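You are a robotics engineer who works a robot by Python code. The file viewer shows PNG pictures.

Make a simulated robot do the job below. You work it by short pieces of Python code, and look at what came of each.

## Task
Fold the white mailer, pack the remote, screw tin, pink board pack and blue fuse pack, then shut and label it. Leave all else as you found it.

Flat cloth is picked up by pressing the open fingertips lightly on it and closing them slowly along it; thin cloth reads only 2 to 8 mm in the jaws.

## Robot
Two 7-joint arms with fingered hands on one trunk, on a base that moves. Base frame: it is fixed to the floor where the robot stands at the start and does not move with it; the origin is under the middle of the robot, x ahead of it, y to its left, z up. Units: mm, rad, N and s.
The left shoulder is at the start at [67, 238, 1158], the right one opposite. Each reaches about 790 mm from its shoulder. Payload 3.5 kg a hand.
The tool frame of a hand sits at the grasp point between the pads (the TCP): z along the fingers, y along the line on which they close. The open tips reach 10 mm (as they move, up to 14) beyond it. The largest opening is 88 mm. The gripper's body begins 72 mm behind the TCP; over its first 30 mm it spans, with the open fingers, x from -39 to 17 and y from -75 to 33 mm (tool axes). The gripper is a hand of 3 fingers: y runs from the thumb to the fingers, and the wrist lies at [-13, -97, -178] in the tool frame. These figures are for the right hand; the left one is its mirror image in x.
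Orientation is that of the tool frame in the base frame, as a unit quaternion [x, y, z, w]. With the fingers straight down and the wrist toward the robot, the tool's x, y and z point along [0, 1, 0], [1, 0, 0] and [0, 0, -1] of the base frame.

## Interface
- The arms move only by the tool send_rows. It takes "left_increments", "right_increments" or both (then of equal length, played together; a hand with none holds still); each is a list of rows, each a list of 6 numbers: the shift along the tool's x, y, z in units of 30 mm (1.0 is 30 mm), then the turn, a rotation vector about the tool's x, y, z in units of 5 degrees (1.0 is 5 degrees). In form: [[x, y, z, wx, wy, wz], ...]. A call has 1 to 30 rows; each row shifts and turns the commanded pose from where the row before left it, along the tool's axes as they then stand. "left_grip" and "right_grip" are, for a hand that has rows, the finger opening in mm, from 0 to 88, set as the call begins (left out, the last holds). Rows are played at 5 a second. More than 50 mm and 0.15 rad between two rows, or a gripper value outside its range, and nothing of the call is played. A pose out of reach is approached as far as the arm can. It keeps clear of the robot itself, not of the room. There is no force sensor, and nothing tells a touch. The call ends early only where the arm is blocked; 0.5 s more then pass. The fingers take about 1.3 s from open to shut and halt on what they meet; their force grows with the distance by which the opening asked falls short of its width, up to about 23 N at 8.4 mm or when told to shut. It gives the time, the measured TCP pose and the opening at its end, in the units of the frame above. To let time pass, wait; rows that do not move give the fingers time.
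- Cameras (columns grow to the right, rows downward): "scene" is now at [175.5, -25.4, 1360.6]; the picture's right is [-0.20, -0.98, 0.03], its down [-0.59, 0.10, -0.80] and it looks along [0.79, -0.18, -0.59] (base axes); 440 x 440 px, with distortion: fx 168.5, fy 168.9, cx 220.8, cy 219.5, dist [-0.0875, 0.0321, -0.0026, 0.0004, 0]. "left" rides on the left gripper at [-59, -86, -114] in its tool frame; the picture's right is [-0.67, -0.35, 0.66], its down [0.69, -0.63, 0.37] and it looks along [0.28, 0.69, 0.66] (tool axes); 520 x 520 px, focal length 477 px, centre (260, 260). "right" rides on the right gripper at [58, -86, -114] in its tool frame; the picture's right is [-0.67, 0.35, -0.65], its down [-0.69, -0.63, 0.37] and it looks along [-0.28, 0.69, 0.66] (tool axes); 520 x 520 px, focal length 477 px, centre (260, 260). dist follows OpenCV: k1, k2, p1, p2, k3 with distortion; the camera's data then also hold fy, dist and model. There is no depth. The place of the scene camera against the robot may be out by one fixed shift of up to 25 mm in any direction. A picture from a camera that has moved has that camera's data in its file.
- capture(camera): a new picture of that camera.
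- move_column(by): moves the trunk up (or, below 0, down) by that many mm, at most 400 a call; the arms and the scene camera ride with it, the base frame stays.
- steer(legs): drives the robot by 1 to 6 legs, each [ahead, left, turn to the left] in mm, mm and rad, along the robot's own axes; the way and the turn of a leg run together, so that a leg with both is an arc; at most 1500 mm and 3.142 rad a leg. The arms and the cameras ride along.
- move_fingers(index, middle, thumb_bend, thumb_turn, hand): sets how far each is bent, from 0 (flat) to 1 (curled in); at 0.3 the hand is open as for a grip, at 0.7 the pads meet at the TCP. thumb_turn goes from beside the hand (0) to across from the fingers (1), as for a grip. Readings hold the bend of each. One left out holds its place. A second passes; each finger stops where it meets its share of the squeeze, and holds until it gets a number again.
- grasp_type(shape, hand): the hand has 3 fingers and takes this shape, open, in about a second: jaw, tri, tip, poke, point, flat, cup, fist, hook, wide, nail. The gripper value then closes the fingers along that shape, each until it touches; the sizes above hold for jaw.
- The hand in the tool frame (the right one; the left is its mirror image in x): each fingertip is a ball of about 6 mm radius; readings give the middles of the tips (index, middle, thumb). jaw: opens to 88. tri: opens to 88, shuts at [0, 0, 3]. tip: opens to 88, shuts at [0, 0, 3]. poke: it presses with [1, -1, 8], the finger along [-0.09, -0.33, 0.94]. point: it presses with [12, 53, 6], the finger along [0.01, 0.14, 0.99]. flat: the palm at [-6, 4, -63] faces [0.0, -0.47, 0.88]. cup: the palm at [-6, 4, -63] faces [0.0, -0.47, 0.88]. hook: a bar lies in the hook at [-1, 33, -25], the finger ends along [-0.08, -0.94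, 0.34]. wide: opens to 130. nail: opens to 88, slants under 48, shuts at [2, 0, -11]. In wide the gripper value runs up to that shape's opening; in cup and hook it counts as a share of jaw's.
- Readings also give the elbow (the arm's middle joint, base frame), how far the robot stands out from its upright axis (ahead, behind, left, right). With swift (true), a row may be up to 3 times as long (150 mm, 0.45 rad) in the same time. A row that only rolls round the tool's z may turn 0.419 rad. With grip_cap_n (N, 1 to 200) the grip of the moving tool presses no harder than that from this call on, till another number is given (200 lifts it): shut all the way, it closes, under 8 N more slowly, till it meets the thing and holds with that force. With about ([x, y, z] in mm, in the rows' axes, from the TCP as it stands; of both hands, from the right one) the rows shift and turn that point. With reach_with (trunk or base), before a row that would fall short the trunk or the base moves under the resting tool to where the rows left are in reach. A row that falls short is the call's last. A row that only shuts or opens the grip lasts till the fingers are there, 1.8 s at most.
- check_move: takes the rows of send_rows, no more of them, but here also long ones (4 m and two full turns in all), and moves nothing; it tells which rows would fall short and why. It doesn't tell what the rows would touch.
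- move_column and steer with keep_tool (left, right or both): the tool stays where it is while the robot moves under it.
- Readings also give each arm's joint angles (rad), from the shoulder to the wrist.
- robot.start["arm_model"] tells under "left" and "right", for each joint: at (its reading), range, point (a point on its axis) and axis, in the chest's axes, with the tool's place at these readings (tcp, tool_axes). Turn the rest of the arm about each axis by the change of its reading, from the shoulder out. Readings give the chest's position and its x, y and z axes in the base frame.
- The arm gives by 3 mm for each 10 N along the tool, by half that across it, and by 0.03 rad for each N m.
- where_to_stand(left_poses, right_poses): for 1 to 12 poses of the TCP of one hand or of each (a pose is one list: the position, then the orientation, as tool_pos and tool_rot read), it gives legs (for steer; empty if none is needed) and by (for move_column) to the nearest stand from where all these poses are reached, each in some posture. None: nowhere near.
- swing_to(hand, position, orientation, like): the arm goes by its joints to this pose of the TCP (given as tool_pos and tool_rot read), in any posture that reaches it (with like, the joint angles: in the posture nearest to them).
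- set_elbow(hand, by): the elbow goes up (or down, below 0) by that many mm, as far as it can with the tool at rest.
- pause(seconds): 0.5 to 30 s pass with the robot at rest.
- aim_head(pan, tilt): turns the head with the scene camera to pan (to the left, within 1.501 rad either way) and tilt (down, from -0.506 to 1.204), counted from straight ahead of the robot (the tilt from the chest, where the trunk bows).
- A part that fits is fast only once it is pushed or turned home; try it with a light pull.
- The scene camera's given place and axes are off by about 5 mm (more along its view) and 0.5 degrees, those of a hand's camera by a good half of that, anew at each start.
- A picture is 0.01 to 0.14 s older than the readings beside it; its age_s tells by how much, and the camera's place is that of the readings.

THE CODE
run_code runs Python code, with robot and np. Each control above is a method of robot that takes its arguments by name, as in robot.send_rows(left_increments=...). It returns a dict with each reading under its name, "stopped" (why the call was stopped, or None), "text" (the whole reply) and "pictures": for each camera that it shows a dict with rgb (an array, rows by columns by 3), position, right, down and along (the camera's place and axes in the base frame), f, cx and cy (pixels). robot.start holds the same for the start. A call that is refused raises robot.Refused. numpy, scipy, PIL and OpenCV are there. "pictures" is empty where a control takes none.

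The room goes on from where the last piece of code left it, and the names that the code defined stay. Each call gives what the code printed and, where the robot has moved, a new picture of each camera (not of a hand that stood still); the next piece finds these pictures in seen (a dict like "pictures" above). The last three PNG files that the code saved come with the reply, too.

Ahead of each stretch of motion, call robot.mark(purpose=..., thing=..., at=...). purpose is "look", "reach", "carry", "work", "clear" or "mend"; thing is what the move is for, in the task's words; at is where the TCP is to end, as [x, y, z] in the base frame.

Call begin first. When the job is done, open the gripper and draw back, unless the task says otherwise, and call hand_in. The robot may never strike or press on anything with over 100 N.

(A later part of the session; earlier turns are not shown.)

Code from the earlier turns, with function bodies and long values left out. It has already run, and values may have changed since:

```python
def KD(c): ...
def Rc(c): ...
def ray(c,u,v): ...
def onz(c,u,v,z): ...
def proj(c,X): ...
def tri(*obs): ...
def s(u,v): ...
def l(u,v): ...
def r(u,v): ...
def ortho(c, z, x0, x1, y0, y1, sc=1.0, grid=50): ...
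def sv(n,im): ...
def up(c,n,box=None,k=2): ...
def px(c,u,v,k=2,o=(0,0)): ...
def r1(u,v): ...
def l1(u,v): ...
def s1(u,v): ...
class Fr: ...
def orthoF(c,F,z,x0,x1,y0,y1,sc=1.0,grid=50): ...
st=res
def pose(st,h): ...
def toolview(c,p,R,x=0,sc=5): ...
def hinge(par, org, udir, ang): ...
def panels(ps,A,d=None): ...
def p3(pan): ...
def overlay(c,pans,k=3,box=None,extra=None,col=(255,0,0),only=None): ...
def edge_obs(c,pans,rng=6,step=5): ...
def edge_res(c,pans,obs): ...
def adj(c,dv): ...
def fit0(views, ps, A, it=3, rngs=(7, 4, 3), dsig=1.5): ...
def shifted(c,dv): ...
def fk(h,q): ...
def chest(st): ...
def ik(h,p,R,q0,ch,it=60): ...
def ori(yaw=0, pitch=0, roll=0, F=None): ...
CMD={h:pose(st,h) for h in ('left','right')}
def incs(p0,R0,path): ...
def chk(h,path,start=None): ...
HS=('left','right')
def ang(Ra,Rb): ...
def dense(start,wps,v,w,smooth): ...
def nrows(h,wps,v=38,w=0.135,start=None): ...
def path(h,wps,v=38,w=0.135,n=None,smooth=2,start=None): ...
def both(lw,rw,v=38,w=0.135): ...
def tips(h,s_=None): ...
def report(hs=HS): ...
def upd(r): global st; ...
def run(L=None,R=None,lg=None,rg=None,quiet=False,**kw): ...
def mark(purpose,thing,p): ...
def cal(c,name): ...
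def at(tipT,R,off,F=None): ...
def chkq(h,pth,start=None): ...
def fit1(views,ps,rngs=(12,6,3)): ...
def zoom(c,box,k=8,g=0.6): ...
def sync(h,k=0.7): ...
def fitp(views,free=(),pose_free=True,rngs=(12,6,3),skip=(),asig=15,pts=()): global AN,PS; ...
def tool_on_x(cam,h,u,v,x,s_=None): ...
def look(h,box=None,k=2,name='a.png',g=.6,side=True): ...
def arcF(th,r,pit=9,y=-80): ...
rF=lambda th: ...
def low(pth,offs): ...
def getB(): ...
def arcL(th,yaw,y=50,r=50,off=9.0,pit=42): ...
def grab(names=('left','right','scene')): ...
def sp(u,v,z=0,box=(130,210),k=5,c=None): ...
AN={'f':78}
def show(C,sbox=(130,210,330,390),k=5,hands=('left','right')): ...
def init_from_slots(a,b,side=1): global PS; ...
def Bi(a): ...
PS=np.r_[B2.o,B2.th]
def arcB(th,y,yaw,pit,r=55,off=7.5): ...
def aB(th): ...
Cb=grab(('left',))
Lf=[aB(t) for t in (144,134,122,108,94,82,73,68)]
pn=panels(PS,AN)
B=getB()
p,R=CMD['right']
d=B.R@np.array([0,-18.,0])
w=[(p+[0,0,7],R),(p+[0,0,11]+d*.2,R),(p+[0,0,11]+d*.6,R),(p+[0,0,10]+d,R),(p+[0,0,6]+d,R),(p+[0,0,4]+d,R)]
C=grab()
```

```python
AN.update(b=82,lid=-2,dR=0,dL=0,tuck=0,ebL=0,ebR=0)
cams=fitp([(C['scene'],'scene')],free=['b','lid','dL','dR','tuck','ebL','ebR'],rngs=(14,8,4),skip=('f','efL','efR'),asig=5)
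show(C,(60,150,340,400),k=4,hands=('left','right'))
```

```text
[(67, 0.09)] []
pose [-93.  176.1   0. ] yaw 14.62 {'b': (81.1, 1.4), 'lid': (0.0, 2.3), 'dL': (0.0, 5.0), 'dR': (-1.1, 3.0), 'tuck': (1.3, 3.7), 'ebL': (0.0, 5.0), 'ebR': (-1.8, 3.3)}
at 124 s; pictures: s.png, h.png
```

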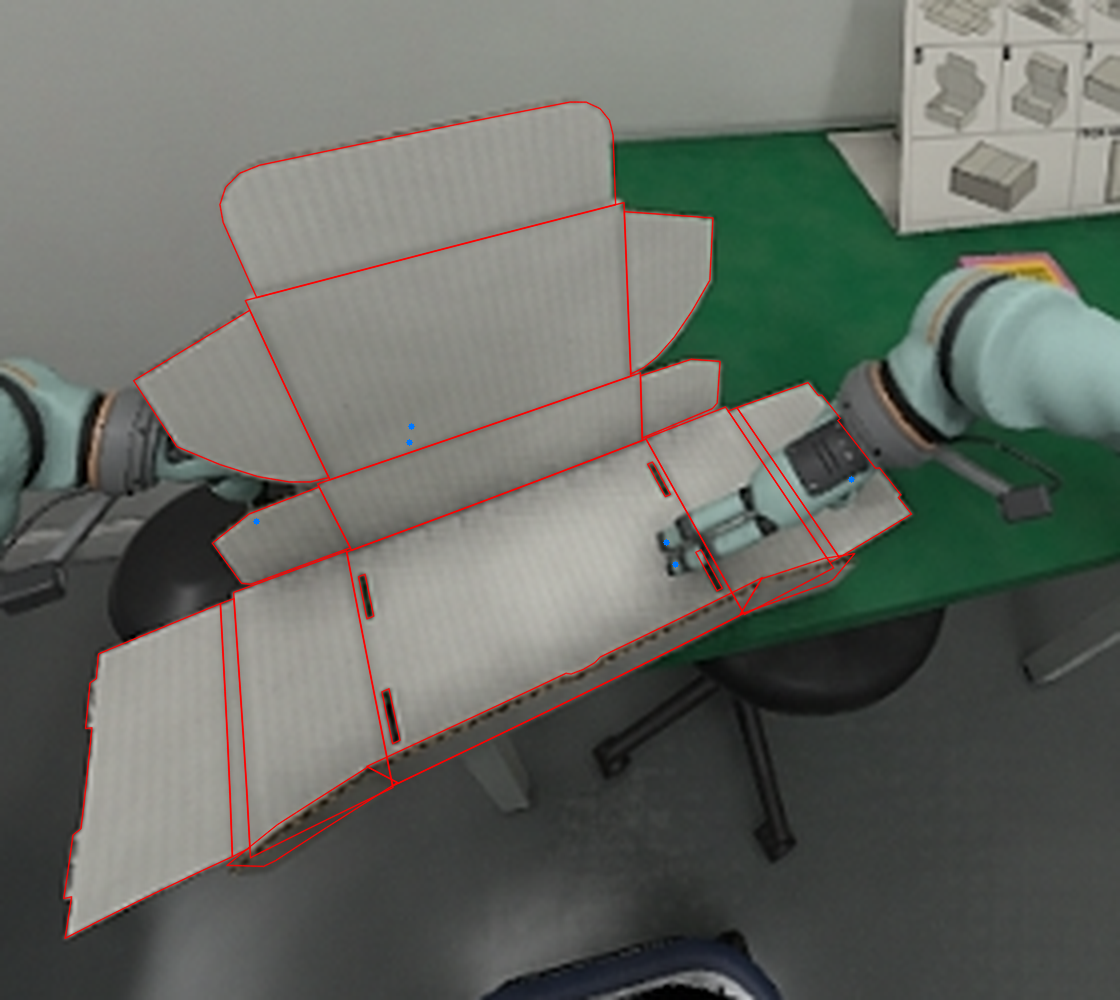

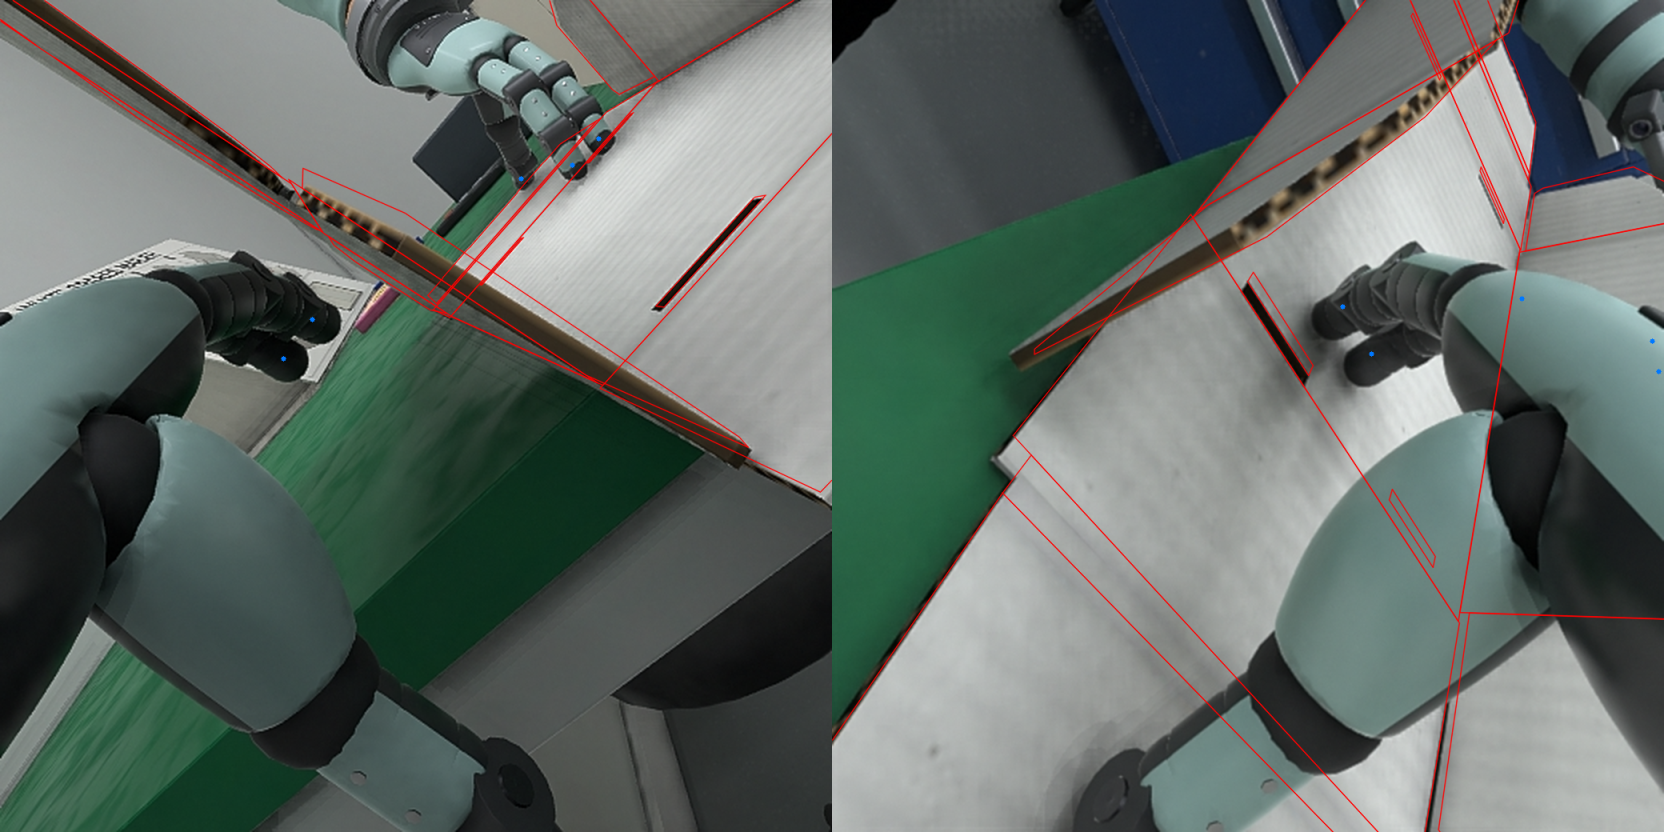

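```python
AN.update(b=80,lid=0,dR=0,tuck=0,ebR=-1); B=getB()
def mid(A): 
    ps=PS.copy(); ps[2]-=1.25; return panels(ps,{**AN,**A})
TIPW={'left':np.array([[-5.2,70.3,-12.3],[9,71,-11]]),'right':np.array([[5,70.3,-12.3],[-9.2,71,-11]])}
def touch(pan,uv,R,tp,off=7.4):
    o,ex,ey,n=pan[0]; W=tp@R.T; d=W@n
    k=np.exp((d-d.max())/2); ref=(W*k[:,None]).sum(0)/k.sum()
    p=o+uv[0]*ex+uv[1]*ey-ref; p=p-n*(off+((W+p-o)@n).max()); return (p,R)
def earpose(nm,ph,h,yaw,pit,r=48,z=25,off=7.4):
    pn=mid({nm:ph})[nm]; sg=np.sign(pn[1][0][1])
    return touch(pn,(r,sg*z),ori(yaw,pit,0,B),TIPW[h],off)
yawE=lambda ph: np.interp(ph,[0,60,140],[-100,-92,-85])
e0=earpose('ebL',-14,'left',-100,5)
p,R=CMD['left']
La=path('left',[(p+B.R@[8,45,14],ori(-101,22,0,B)),e0],v=30)
Le=[earpose('ebL',ph,'left',yawE(ph),4) for ph in (-3,10,25,42,60,78,95,111,124,133,139)]
Rh2=ori(90,-0.3,-6,B); p,R=CMD['right']
w=[(p+[0,0,14],R),(B.w([-12,-78,6]),Rh2)]
Rp=path('right',w,v=28,smooth=1)+[(B.w([-12,-78,z]),Rh2) for z in (-2,-7,-10,-11.5)]
print(len(La),len(Rp),chk('left',La+Le)[:200])
for nm,o in (('index',TIPW['left'][0]),('thumb',[1.7,-71.5,-12.1]),('cam',[-59,-86,-114])):
    print(nm,[B.l(p+R@np.array(o)).round().tolist() for p,R in La[::2]+Le[::2]])
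```

```text
5 9 every row is in reach
left fingertips at the last pose, as now bent (base frame): [[775.0, 547.0, 832.0], [789.0, 548.0, 831.0], [774.0, 689.0, 824.0]]
index [[102.0, 65.0, 51.0], [101.0, 113.0, 40.0], [92.0, 149.0, 20.0], [83.0, 152.0, 22.0], [60.0, 151.0, 26.0], [36.0, 135.0, 30.0], [16.0, 108.0, 33.0], [16.0, 84.0, 32.0], [23.0, 72.0, 31.0]]
thumb [[134.0, 186.0, -17.0], [133.0, 246.0, 3.0], [123.0, 287.0, 8.0], [115.0, 290.0, 12.0], [84.0, 291.0, 16.0], [48.0, 276.0, 20.0], [20.0, 250.0, 23.0], [14.0, 225.0, 22.0], [18.0, 214.0, 21.0]]
cam [[87.0, 258.0, 66.0], [80.0, 297.0, 98.0], [68.0, 320.0, 108.0], [59.0, 322.0, 112.0], [26.0, 319.0, 116.0], [-12.0, 300.0, 121.0], [-41.0, 270.0, 123.0], [-48.0, 243.0, 123.0], [-45.0, 230.0, 122.0]]
at 124 s; pictures: scene
```

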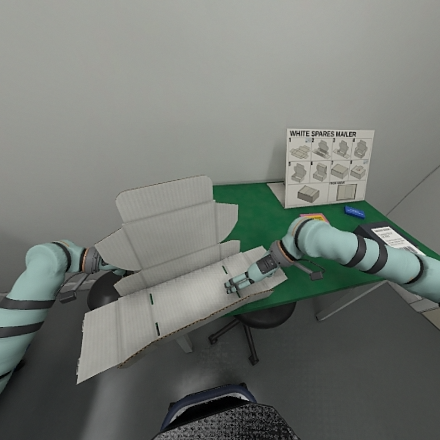

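```python
La=path('left',[(CMD['left'][0]+B.R@[8,45,14],ori(-101,22,0,B)),e0],n=9)
mark('work','white mailer',Le[-1][0])
run(La+Le,Rp); Ce=grab(('left','right'))
upd(robot.pause(seconds=7))
AN['ebL']=139
show({**Ce,'scene':robot.capture(camera='scene')['pictures']['scene']},(60,150,340,400),k=4)
```

```text
t 128.9
left T [-107.7  318.    12.1] err [-0.3 -1.2 -1.8] [ 0.1  0.1 -0.5] open 129.7 wide [0.13, 0.15, 0.0, 1.0] 
   tips [[-5.5, 69.9, -12.0], [8.3, 71.1, -10.9], [0.2, -71.3, -13.1]] -> [[-90.4, 251.0, 28.8], [-76.9, 254.3, 27.8], [-131.1, 386.1, 20.3]] 
   q [0.6, 0.91, -0.26, 2.34, 1.78, -1.62, 0.29] elbow [-289.5  631.7   64.9]
right T [-85.   97.5  -6.7] err [-0.  -0.1  4.8] [ 1.  -0.3 -0.1] open 128.5 wide [0.12, 0.14, 0.0, 1.0] 
   tips [[4.5, 71.4, -12.2], [-9.1, 71.7, -11.1], [-0.1, -71.3, -13.3]] -> [[-108.5, 165.1, 5.7], [-95.4, 168.8, 6.1], [-68.5, 28.0, 5.8]] 
   q [1.09, 0.99, -0.85, 2.08, 1.94, -1.32, -0.33] elbow [-195.1 -253.5  138.5]
at 136 s; pictures: scene, right, left, s.png, h.png
```

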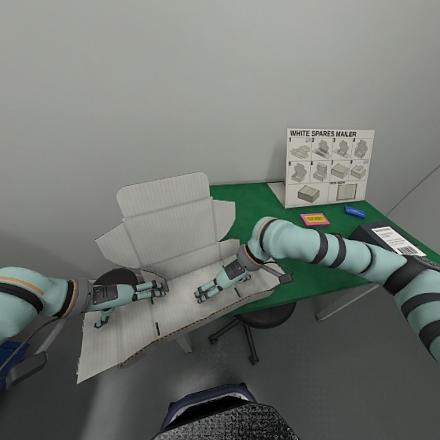

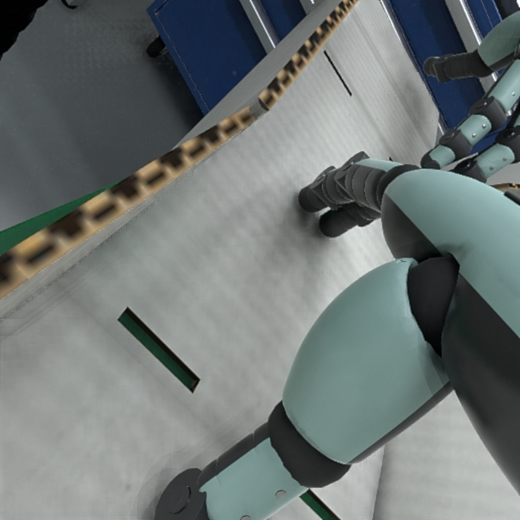

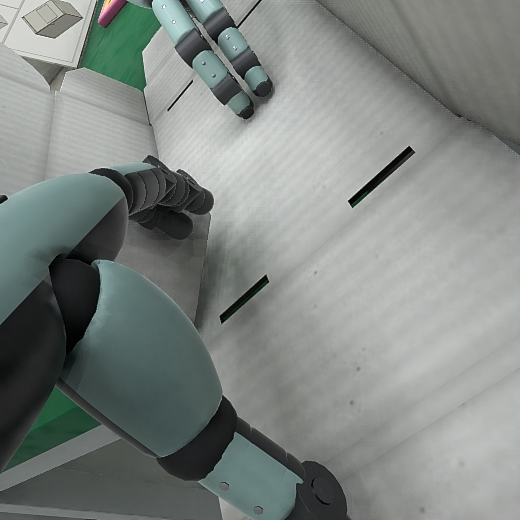

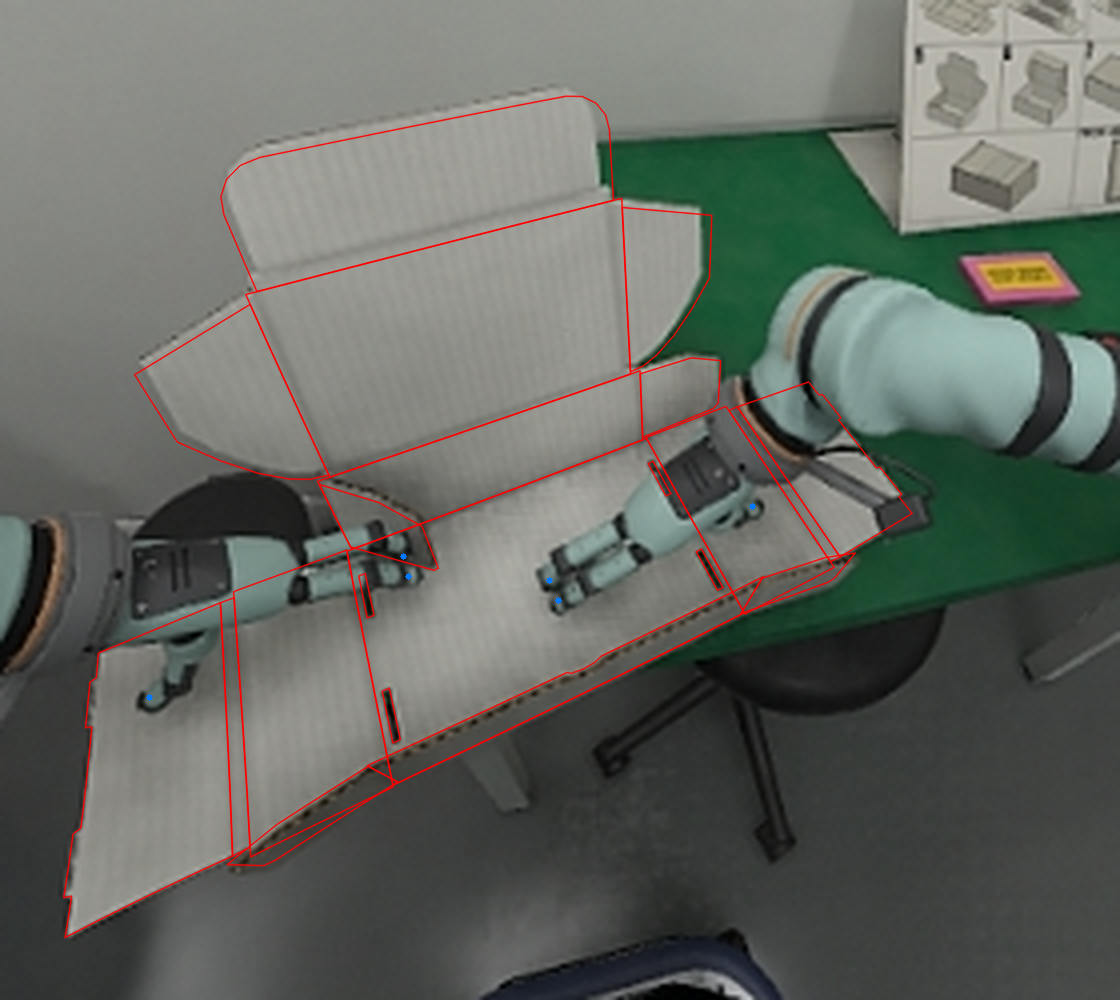

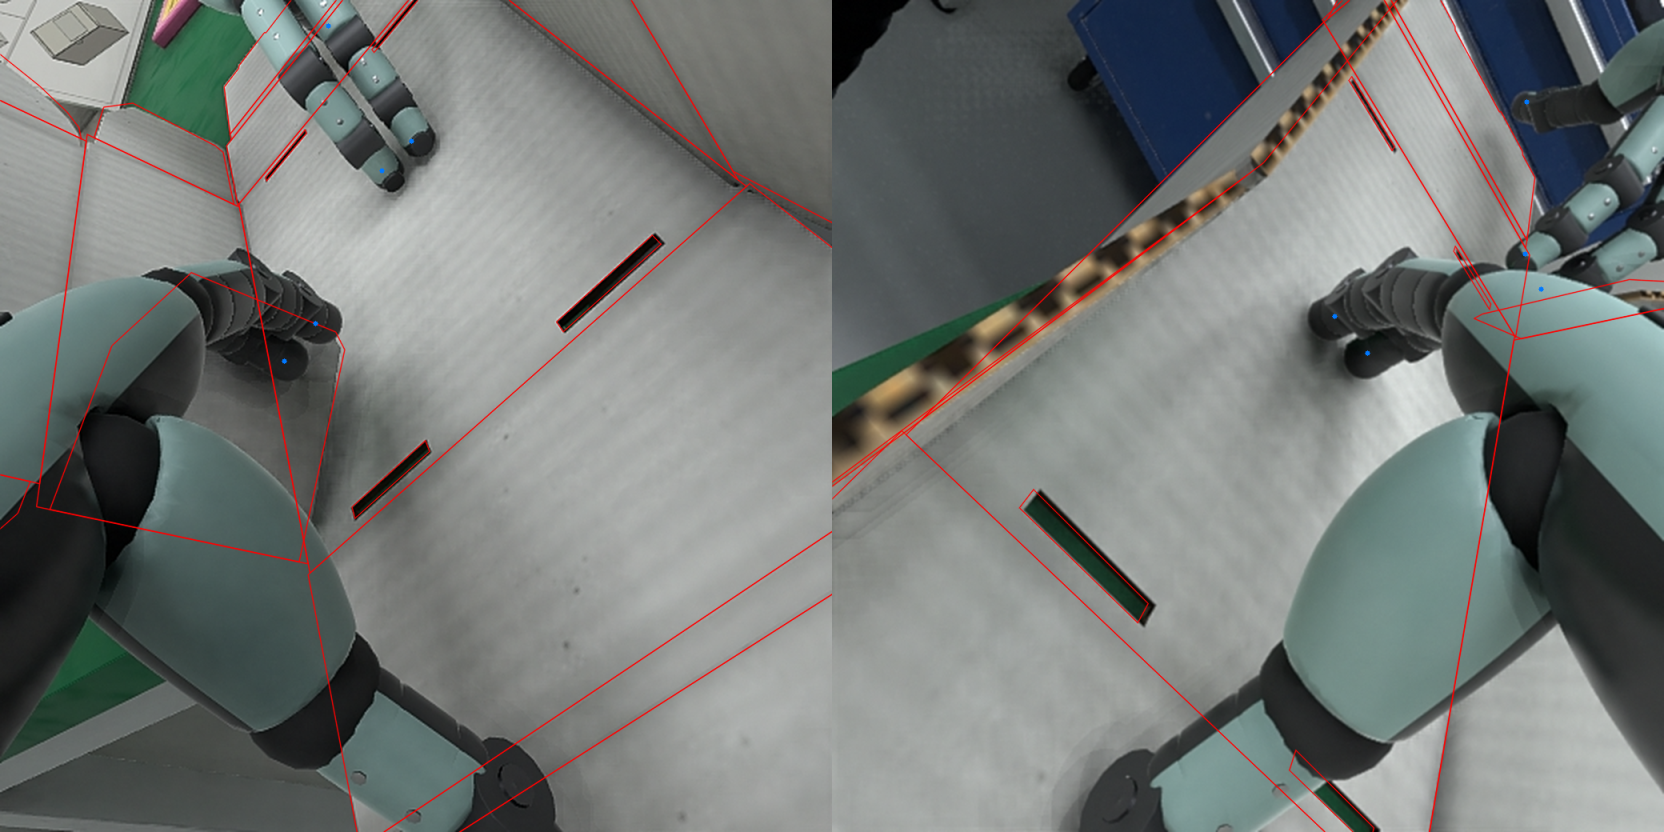

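```python
mark('reach','white mailer',CMD['left'][0])
old={h:pose(st,h) for h in HS}
r_=upd(robot.move_column(by=100,keep_tool='both'))
report()
def plan_efL():
    global La,Le
    yawF=lambda ph: np.interp(ph,[0,60,140],[-84,-88,-95])
    e0=earpose('efL',-24,'left',-82,4,r=50)
    Rl=ori(-86,4,0,B); I=TIPW['left'][0]
    w=[earpose('ebL',105,'left',-87,4),at([8,128,30],Rl,I,B),at([-50,182,28],Rl,I,B),at([-108,184,26],e0[1],I,B),e0]
    La=path('left',w,v=34,smooth=1)
    Le=[earpose('efL',ph,'left',yawF(ph),4,z=24) for ph in (-10,6,23,42,60,78,95,111,124,133,139,141)]
    print(len(La),chk('left',La+Le)[:300])
    print([B.l(p+R@I).round().tolist() for p,R in La+Le[::2]])
plan_efL()
```

```text
left T [-107.2  317.6   12.8] err [ 0.2 -1.5 -1.1] [ 0.1  0.  -0. ] open 129.6 wide [0.13, 0.15, 0.0, 1.0] 
   tips [[-5.5, 69.9, -12.0], [8.3, 71.1, -10.9], [0.2, -71.3, -13.1]] -> [[-89.3, 250.8, 29.5], [-75.9, 254.2, 28.5], [-131.1, 385.5, 21.0]] 
   q [0.36, 0.66, -0.37, 2.01, 1.54, -1.5, -0.11] elbow [-359.   586.9  118.7]
right T [-85.3  99.9  -6.1] err [-0.3  2.2  5.4] [ 1.2 -0.1  0.1] open 129.7 wide [0.13, 0.15, 0.0, 1.0] 
   tips [[4.2, 70.4, -11.5], [-9.8, 72.1, -11.2], [-0.1, -71.3, -13.3]] -> [[-108.4, 166.4, 5.9], [-95.4, 171.6, 7.1], [-68.4, 30.4, 6.1]] 
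   q [0.86, 0.77, -0.96, 1.72, 1.84, -1.22, -0.68] elbow [-245.7 -223.6  198.7]
9 every row is in reach
left fingertips at the last pose, as now bent (base frame): [[717.0, 550.0, 825.0], [730.0, 547.0, 824.0], [740.0, 688.0, 817.0]]
[[17.0, 90.0, 32.0], [9.0, 118.0, 31.0], [-7.0, 142.0, 29.0], [-28.0, 162.0, 29.0], [-51.0, 179.0, 28.0], [-78.0, 183.0, 27.0], [-103.0, 181.0, 26.0], [-111.0, 158.0, 24.0], [-112.0, 146.0, 24.0], [-100.0, 150.0, 23.0], [-73.0, 151.0, 25.0], [-47.0, 135.0, 26.0], [-29.0, 108.0, 26.0], [-27.0, 84.0, 25.0], [-34.0, 73.0, 25.0]]
at 138 s; pictures: scene
```

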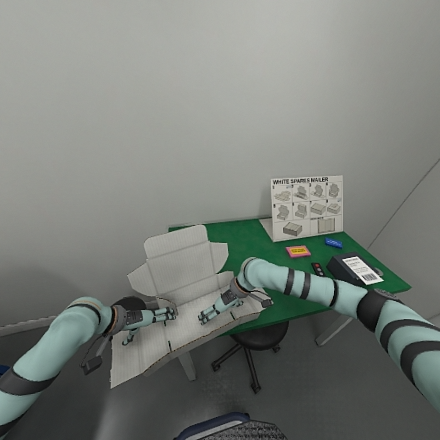

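```python
mark('work','white mailer',Le[-1][0])
run(La+Le); 
upd(robot.pause(seconds=8))
AN.update(ebL=82,efL=141); C=grab()
show(C,(90,200,310,400),k=5)
```

```text
t 142.9
left T [-149.2  305.4    6.2] err [ 2.  -0.5 -1.2] [-0. -0.  0.] open 129.6 wide [0.13, 0.15, 0.0, 1.0] 
   tips [[-4.8, 70.6, -11.6], [8.3, 71.1, -10.9], [0.2, -71.3, -13.1]] -> [[-142.2, 235.9, 22.7], [-129.2, 237.6, 22.1], [-161.1, 376.4, 14.3]] 
   q [0.31, 0.68, -0.41, 2.09, 1.6, -1.54, -0.2] elbow [-375.3  590.5  114.1]
at 151 s; pictures: scene, left, s.png, h.png
```

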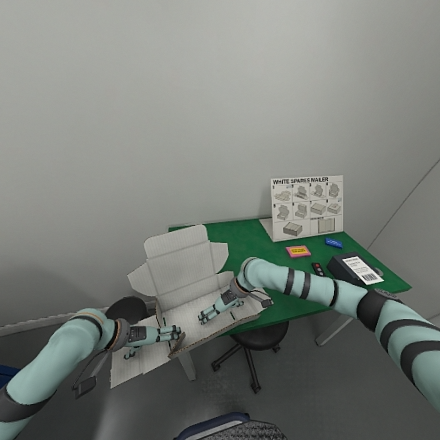

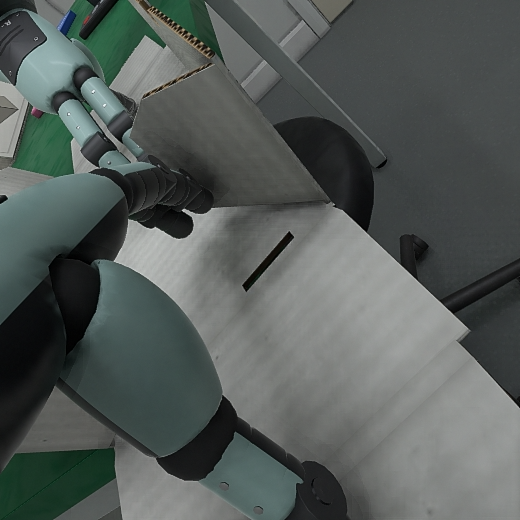

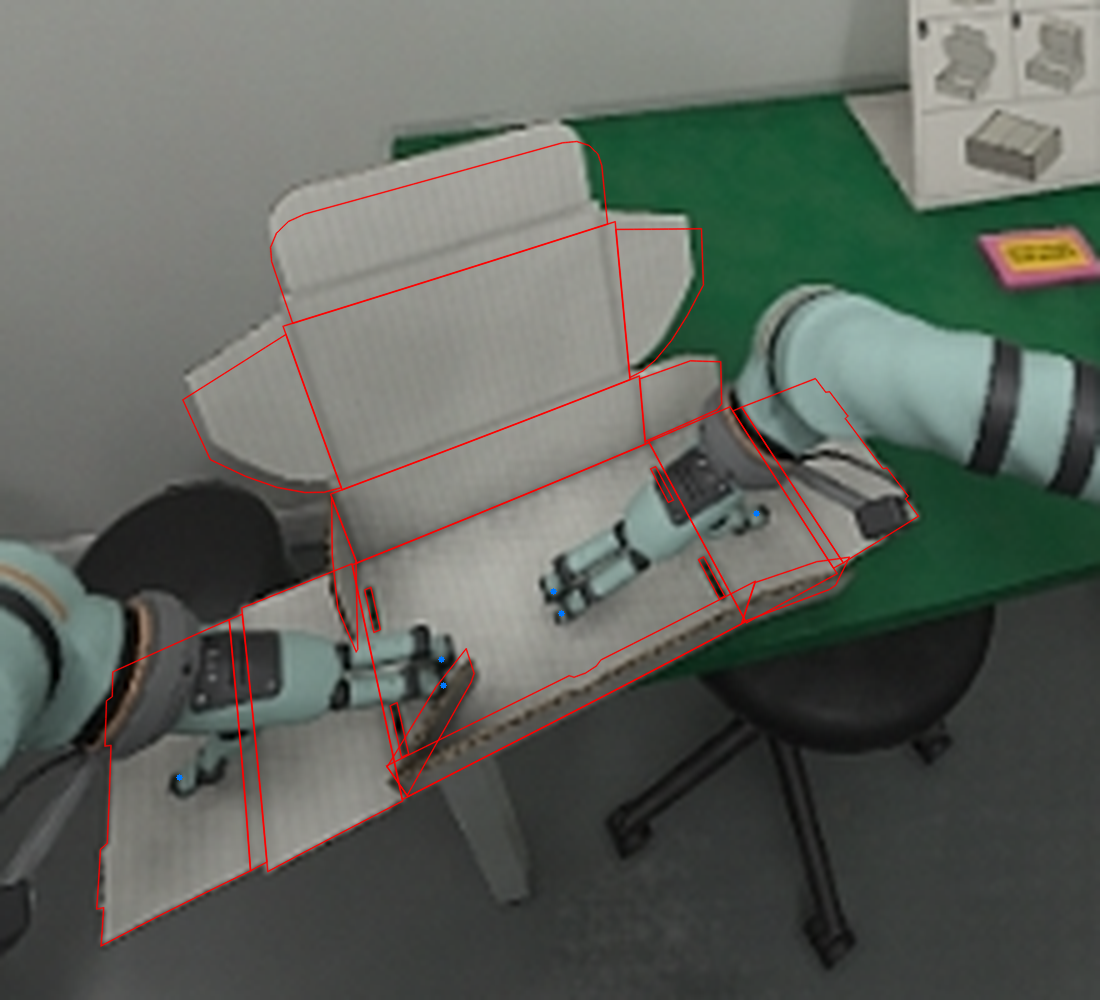

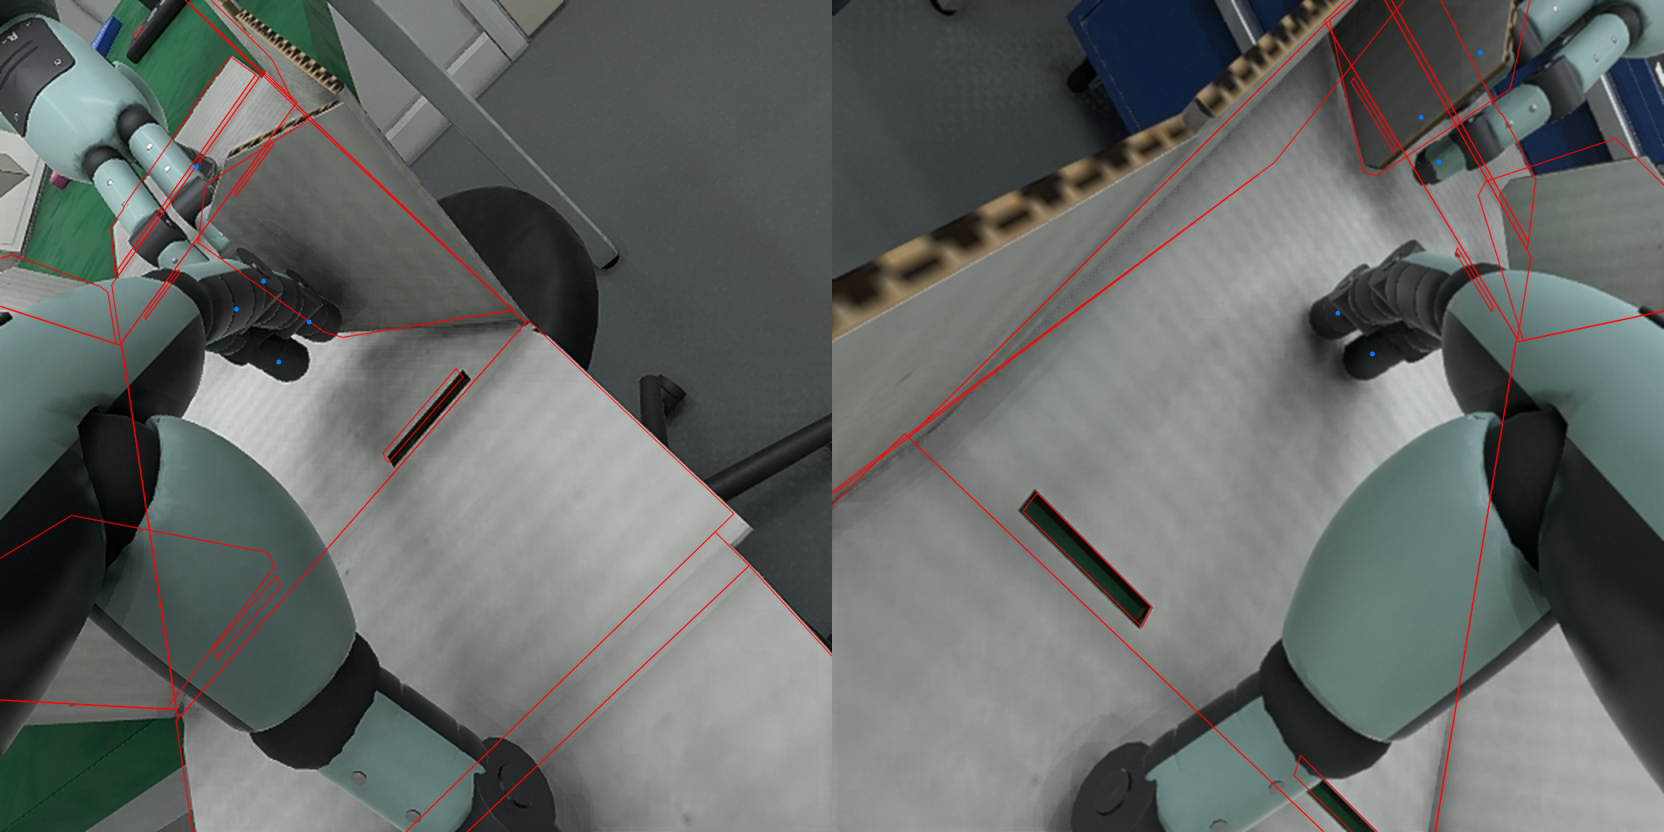

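```python
B=getB(); I=TIPW['left'][0]
def tipsJ(h,op):
    # finger tip centres in the tool frame for an opening in jaw/wide
    y=op/2+5.8; z=np.interp(op,[0,25,52,88,110,130],[3,4,3.5,2.5,-3.5,-11.7]); s_=1 if h=='right' else -1
    return np.array([[4.8*s_,y,z],[-9.1*s_,y+.5,z+.3]]),np.array([0,-y-.3,z-1])
def sidepose(h,s_,t_,i_,pit,op,r=40,off=7.4,x=-2,yaw=None):
    sd='L' if h=='left' else 'R'; pn=mid({'s'+sd:s_,'t'+sd:t_,'i'+sd:i_})['i'+sd]
    sg=np.sign(pn[0][2]@B.R[:,0])
    return touch(pn,(r,sg*x),ori(yaw or (-90 if h=='left' else 90),pit,0,B),tipsJ(h,op)[0],off)
under=sidepose('left',-7,0,0,52,130)
w=[earpose('efL',108,'left',-92,4,z=25),earpose('efL',75,'left',-90,4,z=27),at([-22,185,32],ori(-90,14,0,B),I,B),at([-8,272,22],ori(-90,36,0,B),I,B),at([-7,270,-24],ori(-90,50,0,B),I,B),under]
La=path('left',w,v=34,smooth=1)
S1=[sidepose('left',s_,s_*.13,s_*.13,np.interp(s_,[0,60],[52,42]),130) for s_ in (0,8,18,29,40,50,56)]
print(len(La),chk('left',La+S1)[:300])
print([B.l(p+R@I).round().tolist() for p,R in La+S1[::2]])
mark('reach','white mailer',under[0])
run(La)
AN.update(efL=82); C=grab()
cams=fitp([(C['scene'],'scene')],free=['b','lid','tuck'],rngs=(14,8,4),skip=('f','efL','efR'),asig=8)
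show(C,(100,215,300,395),k=6,hands=('right',))
```

```text
11 every row is in reach
left fingertips at the last pose, as now bent (base frame): [[744.0, 647.0, 899.0], [759.0, 645.0, 899.0], [754.0, 752.0, 804.0]]
[[-29.0, 90.0, 26.0], [-35.0, 119.0, 29.0], [-32.0, 150.0, 30.0], [-23.0, 183.0, 32.0], [-17.0, 212.0, 29.0], [-13.0, 241.0, 26.0], [-9.0, 268.0, 20.0], [-7.0, 271.0, -2.0], [-7.0, 264.0, -22.0], [-9.0, 236.0, -23.0], [-10.0, 223.0, -23.0], [-10.0, 225.0, -9.0], [-10.0, 221.0, 31.0], [-10.0, 198.0, 74.0], [-10.0, 171.0, 98.0]]
t 153.6
left T [-161.3  423.2  -87.3] err [ 0.8 -0.4 -1.3] [0.  0.1 0.1] open 129.7 wide [0.13, 0.15, 0.0, 1.0] 
   tips [[-4.5, 70.7, -11.7], [8.3, 71.1, -10.9], [0.2, -71.3, -13.1]] -> [[-156.9, 388.9, -24.4], [-144.3, 391.3, -24.6], [-174.9, 475.7, -135.4]] 
   q [0.08, 0.48, 0.03, 1.18, 2.67, -1.82, -1.4] elbow [-446.1  554.5   79.9]
[(74, 0.15)] []
pose [-92.7 176.8   0. ] yaw 14.53 {'b': (73.6, 2.2), 'lid': (-0.1, 3.5), 'tuck': (-1.2, 2.6)}
at 154 s; pictures: scene, left, s.png, h.png
```

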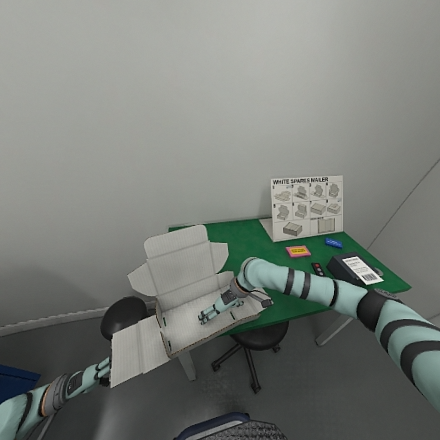

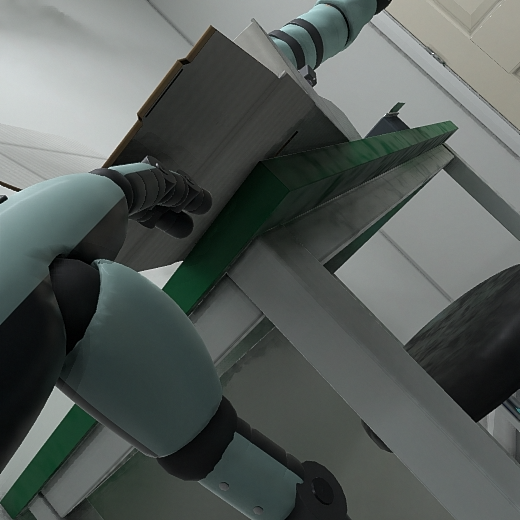

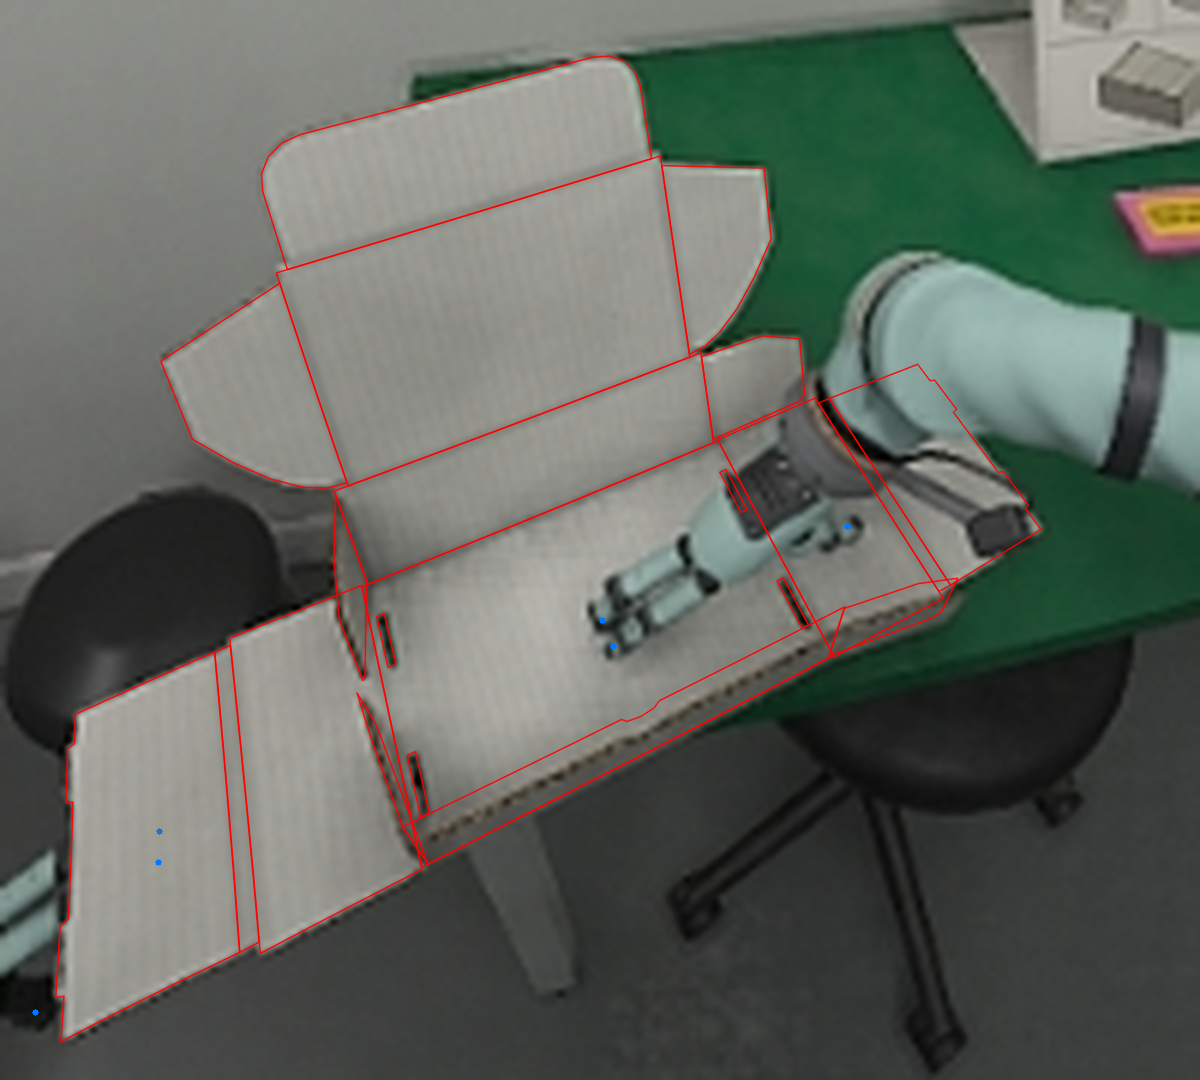

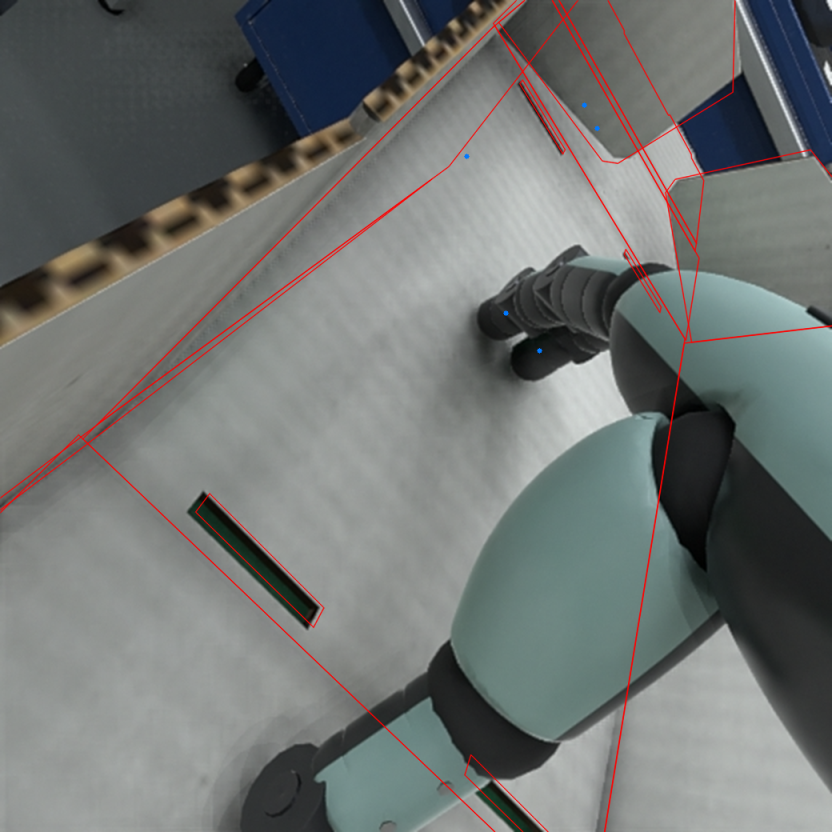

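```python
import inspect
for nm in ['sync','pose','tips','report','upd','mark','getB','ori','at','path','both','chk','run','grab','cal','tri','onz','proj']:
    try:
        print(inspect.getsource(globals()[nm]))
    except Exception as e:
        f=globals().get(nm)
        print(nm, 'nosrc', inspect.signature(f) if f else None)
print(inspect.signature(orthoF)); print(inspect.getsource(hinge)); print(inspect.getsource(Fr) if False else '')
C=grab(); show(C); report()
```

```text
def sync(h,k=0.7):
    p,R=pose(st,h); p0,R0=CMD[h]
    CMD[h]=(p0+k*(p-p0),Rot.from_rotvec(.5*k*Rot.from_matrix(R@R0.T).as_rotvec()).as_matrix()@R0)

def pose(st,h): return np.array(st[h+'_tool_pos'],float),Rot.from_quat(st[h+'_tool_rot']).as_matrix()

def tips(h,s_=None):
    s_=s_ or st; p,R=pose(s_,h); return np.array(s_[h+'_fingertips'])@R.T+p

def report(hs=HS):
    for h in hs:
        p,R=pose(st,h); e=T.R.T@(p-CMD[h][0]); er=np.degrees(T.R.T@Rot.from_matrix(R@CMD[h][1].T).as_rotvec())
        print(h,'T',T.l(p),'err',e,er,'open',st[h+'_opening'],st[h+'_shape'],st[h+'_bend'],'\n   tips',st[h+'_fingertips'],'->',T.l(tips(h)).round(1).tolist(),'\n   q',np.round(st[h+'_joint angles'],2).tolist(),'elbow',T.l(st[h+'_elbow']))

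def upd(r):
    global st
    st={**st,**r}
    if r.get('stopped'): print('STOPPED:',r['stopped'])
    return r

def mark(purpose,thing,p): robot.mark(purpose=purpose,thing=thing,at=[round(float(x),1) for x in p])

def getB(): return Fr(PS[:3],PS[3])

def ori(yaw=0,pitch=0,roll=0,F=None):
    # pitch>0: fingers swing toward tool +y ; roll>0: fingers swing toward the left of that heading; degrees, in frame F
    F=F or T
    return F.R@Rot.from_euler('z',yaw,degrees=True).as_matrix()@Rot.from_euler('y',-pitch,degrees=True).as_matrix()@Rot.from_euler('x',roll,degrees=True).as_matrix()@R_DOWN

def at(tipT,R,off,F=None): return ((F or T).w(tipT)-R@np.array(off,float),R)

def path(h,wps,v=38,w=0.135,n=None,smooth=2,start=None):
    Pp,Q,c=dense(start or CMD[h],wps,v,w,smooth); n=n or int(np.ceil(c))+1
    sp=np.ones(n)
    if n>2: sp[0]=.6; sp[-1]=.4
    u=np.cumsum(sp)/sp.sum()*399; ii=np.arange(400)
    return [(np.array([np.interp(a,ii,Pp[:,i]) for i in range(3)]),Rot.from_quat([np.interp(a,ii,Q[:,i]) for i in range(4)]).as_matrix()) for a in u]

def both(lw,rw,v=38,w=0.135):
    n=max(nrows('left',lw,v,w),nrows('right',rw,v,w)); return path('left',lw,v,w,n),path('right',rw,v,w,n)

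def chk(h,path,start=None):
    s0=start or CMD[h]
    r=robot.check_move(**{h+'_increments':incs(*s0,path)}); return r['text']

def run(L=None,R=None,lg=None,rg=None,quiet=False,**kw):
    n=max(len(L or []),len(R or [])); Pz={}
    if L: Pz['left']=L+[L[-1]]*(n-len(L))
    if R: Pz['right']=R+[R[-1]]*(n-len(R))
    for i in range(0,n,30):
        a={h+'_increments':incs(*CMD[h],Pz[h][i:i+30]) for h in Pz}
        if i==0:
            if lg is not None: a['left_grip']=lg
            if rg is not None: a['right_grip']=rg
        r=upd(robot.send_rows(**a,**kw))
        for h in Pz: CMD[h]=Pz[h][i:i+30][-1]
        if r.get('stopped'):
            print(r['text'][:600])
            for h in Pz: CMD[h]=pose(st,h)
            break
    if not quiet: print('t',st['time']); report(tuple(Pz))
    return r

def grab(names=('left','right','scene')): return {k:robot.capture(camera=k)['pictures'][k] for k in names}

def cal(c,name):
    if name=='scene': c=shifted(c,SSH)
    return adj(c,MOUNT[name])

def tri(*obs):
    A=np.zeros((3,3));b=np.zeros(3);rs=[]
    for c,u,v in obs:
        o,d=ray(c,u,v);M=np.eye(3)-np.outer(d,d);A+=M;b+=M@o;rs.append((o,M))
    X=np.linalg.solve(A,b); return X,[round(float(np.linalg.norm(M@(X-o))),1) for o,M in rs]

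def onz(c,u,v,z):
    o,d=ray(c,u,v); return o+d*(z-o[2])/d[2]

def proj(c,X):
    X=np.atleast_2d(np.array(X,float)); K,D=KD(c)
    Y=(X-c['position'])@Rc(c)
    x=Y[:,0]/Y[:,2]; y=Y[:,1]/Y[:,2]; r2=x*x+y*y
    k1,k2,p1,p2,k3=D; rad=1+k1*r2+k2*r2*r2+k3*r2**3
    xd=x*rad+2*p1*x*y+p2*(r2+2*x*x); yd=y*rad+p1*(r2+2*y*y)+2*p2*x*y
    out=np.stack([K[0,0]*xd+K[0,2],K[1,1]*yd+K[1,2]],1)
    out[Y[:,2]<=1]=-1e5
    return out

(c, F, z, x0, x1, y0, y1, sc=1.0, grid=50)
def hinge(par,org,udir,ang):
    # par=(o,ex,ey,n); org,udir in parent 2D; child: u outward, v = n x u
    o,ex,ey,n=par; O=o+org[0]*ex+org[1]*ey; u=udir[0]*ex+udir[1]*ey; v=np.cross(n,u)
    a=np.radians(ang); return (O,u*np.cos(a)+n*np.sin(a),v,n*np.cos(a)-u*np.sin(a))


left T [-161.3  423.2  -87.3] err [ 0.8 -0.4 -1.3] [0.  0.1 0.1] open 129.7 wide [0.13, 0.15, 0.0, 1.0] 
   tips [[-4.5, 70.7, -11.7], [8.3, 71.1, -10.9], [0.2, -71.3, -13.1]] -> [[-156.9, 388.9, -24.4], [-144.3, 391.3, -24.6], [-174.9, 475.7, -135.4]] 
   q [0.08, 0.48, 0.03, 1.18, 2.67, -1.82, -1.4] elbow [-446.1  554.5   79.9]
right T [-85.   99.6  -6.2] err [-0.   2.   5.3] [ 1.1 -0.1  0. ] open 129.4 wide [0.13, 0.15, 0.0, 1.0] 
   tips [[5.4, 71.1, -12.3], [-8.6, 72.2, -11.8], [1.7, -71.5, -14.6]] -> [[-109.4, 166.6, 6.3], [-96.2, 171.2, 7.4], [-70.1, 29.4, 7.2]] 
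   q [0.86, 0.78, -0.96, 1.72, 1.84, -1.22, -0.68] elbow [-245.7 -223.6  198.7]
at 154 s; pictures: s.png, h.png
```

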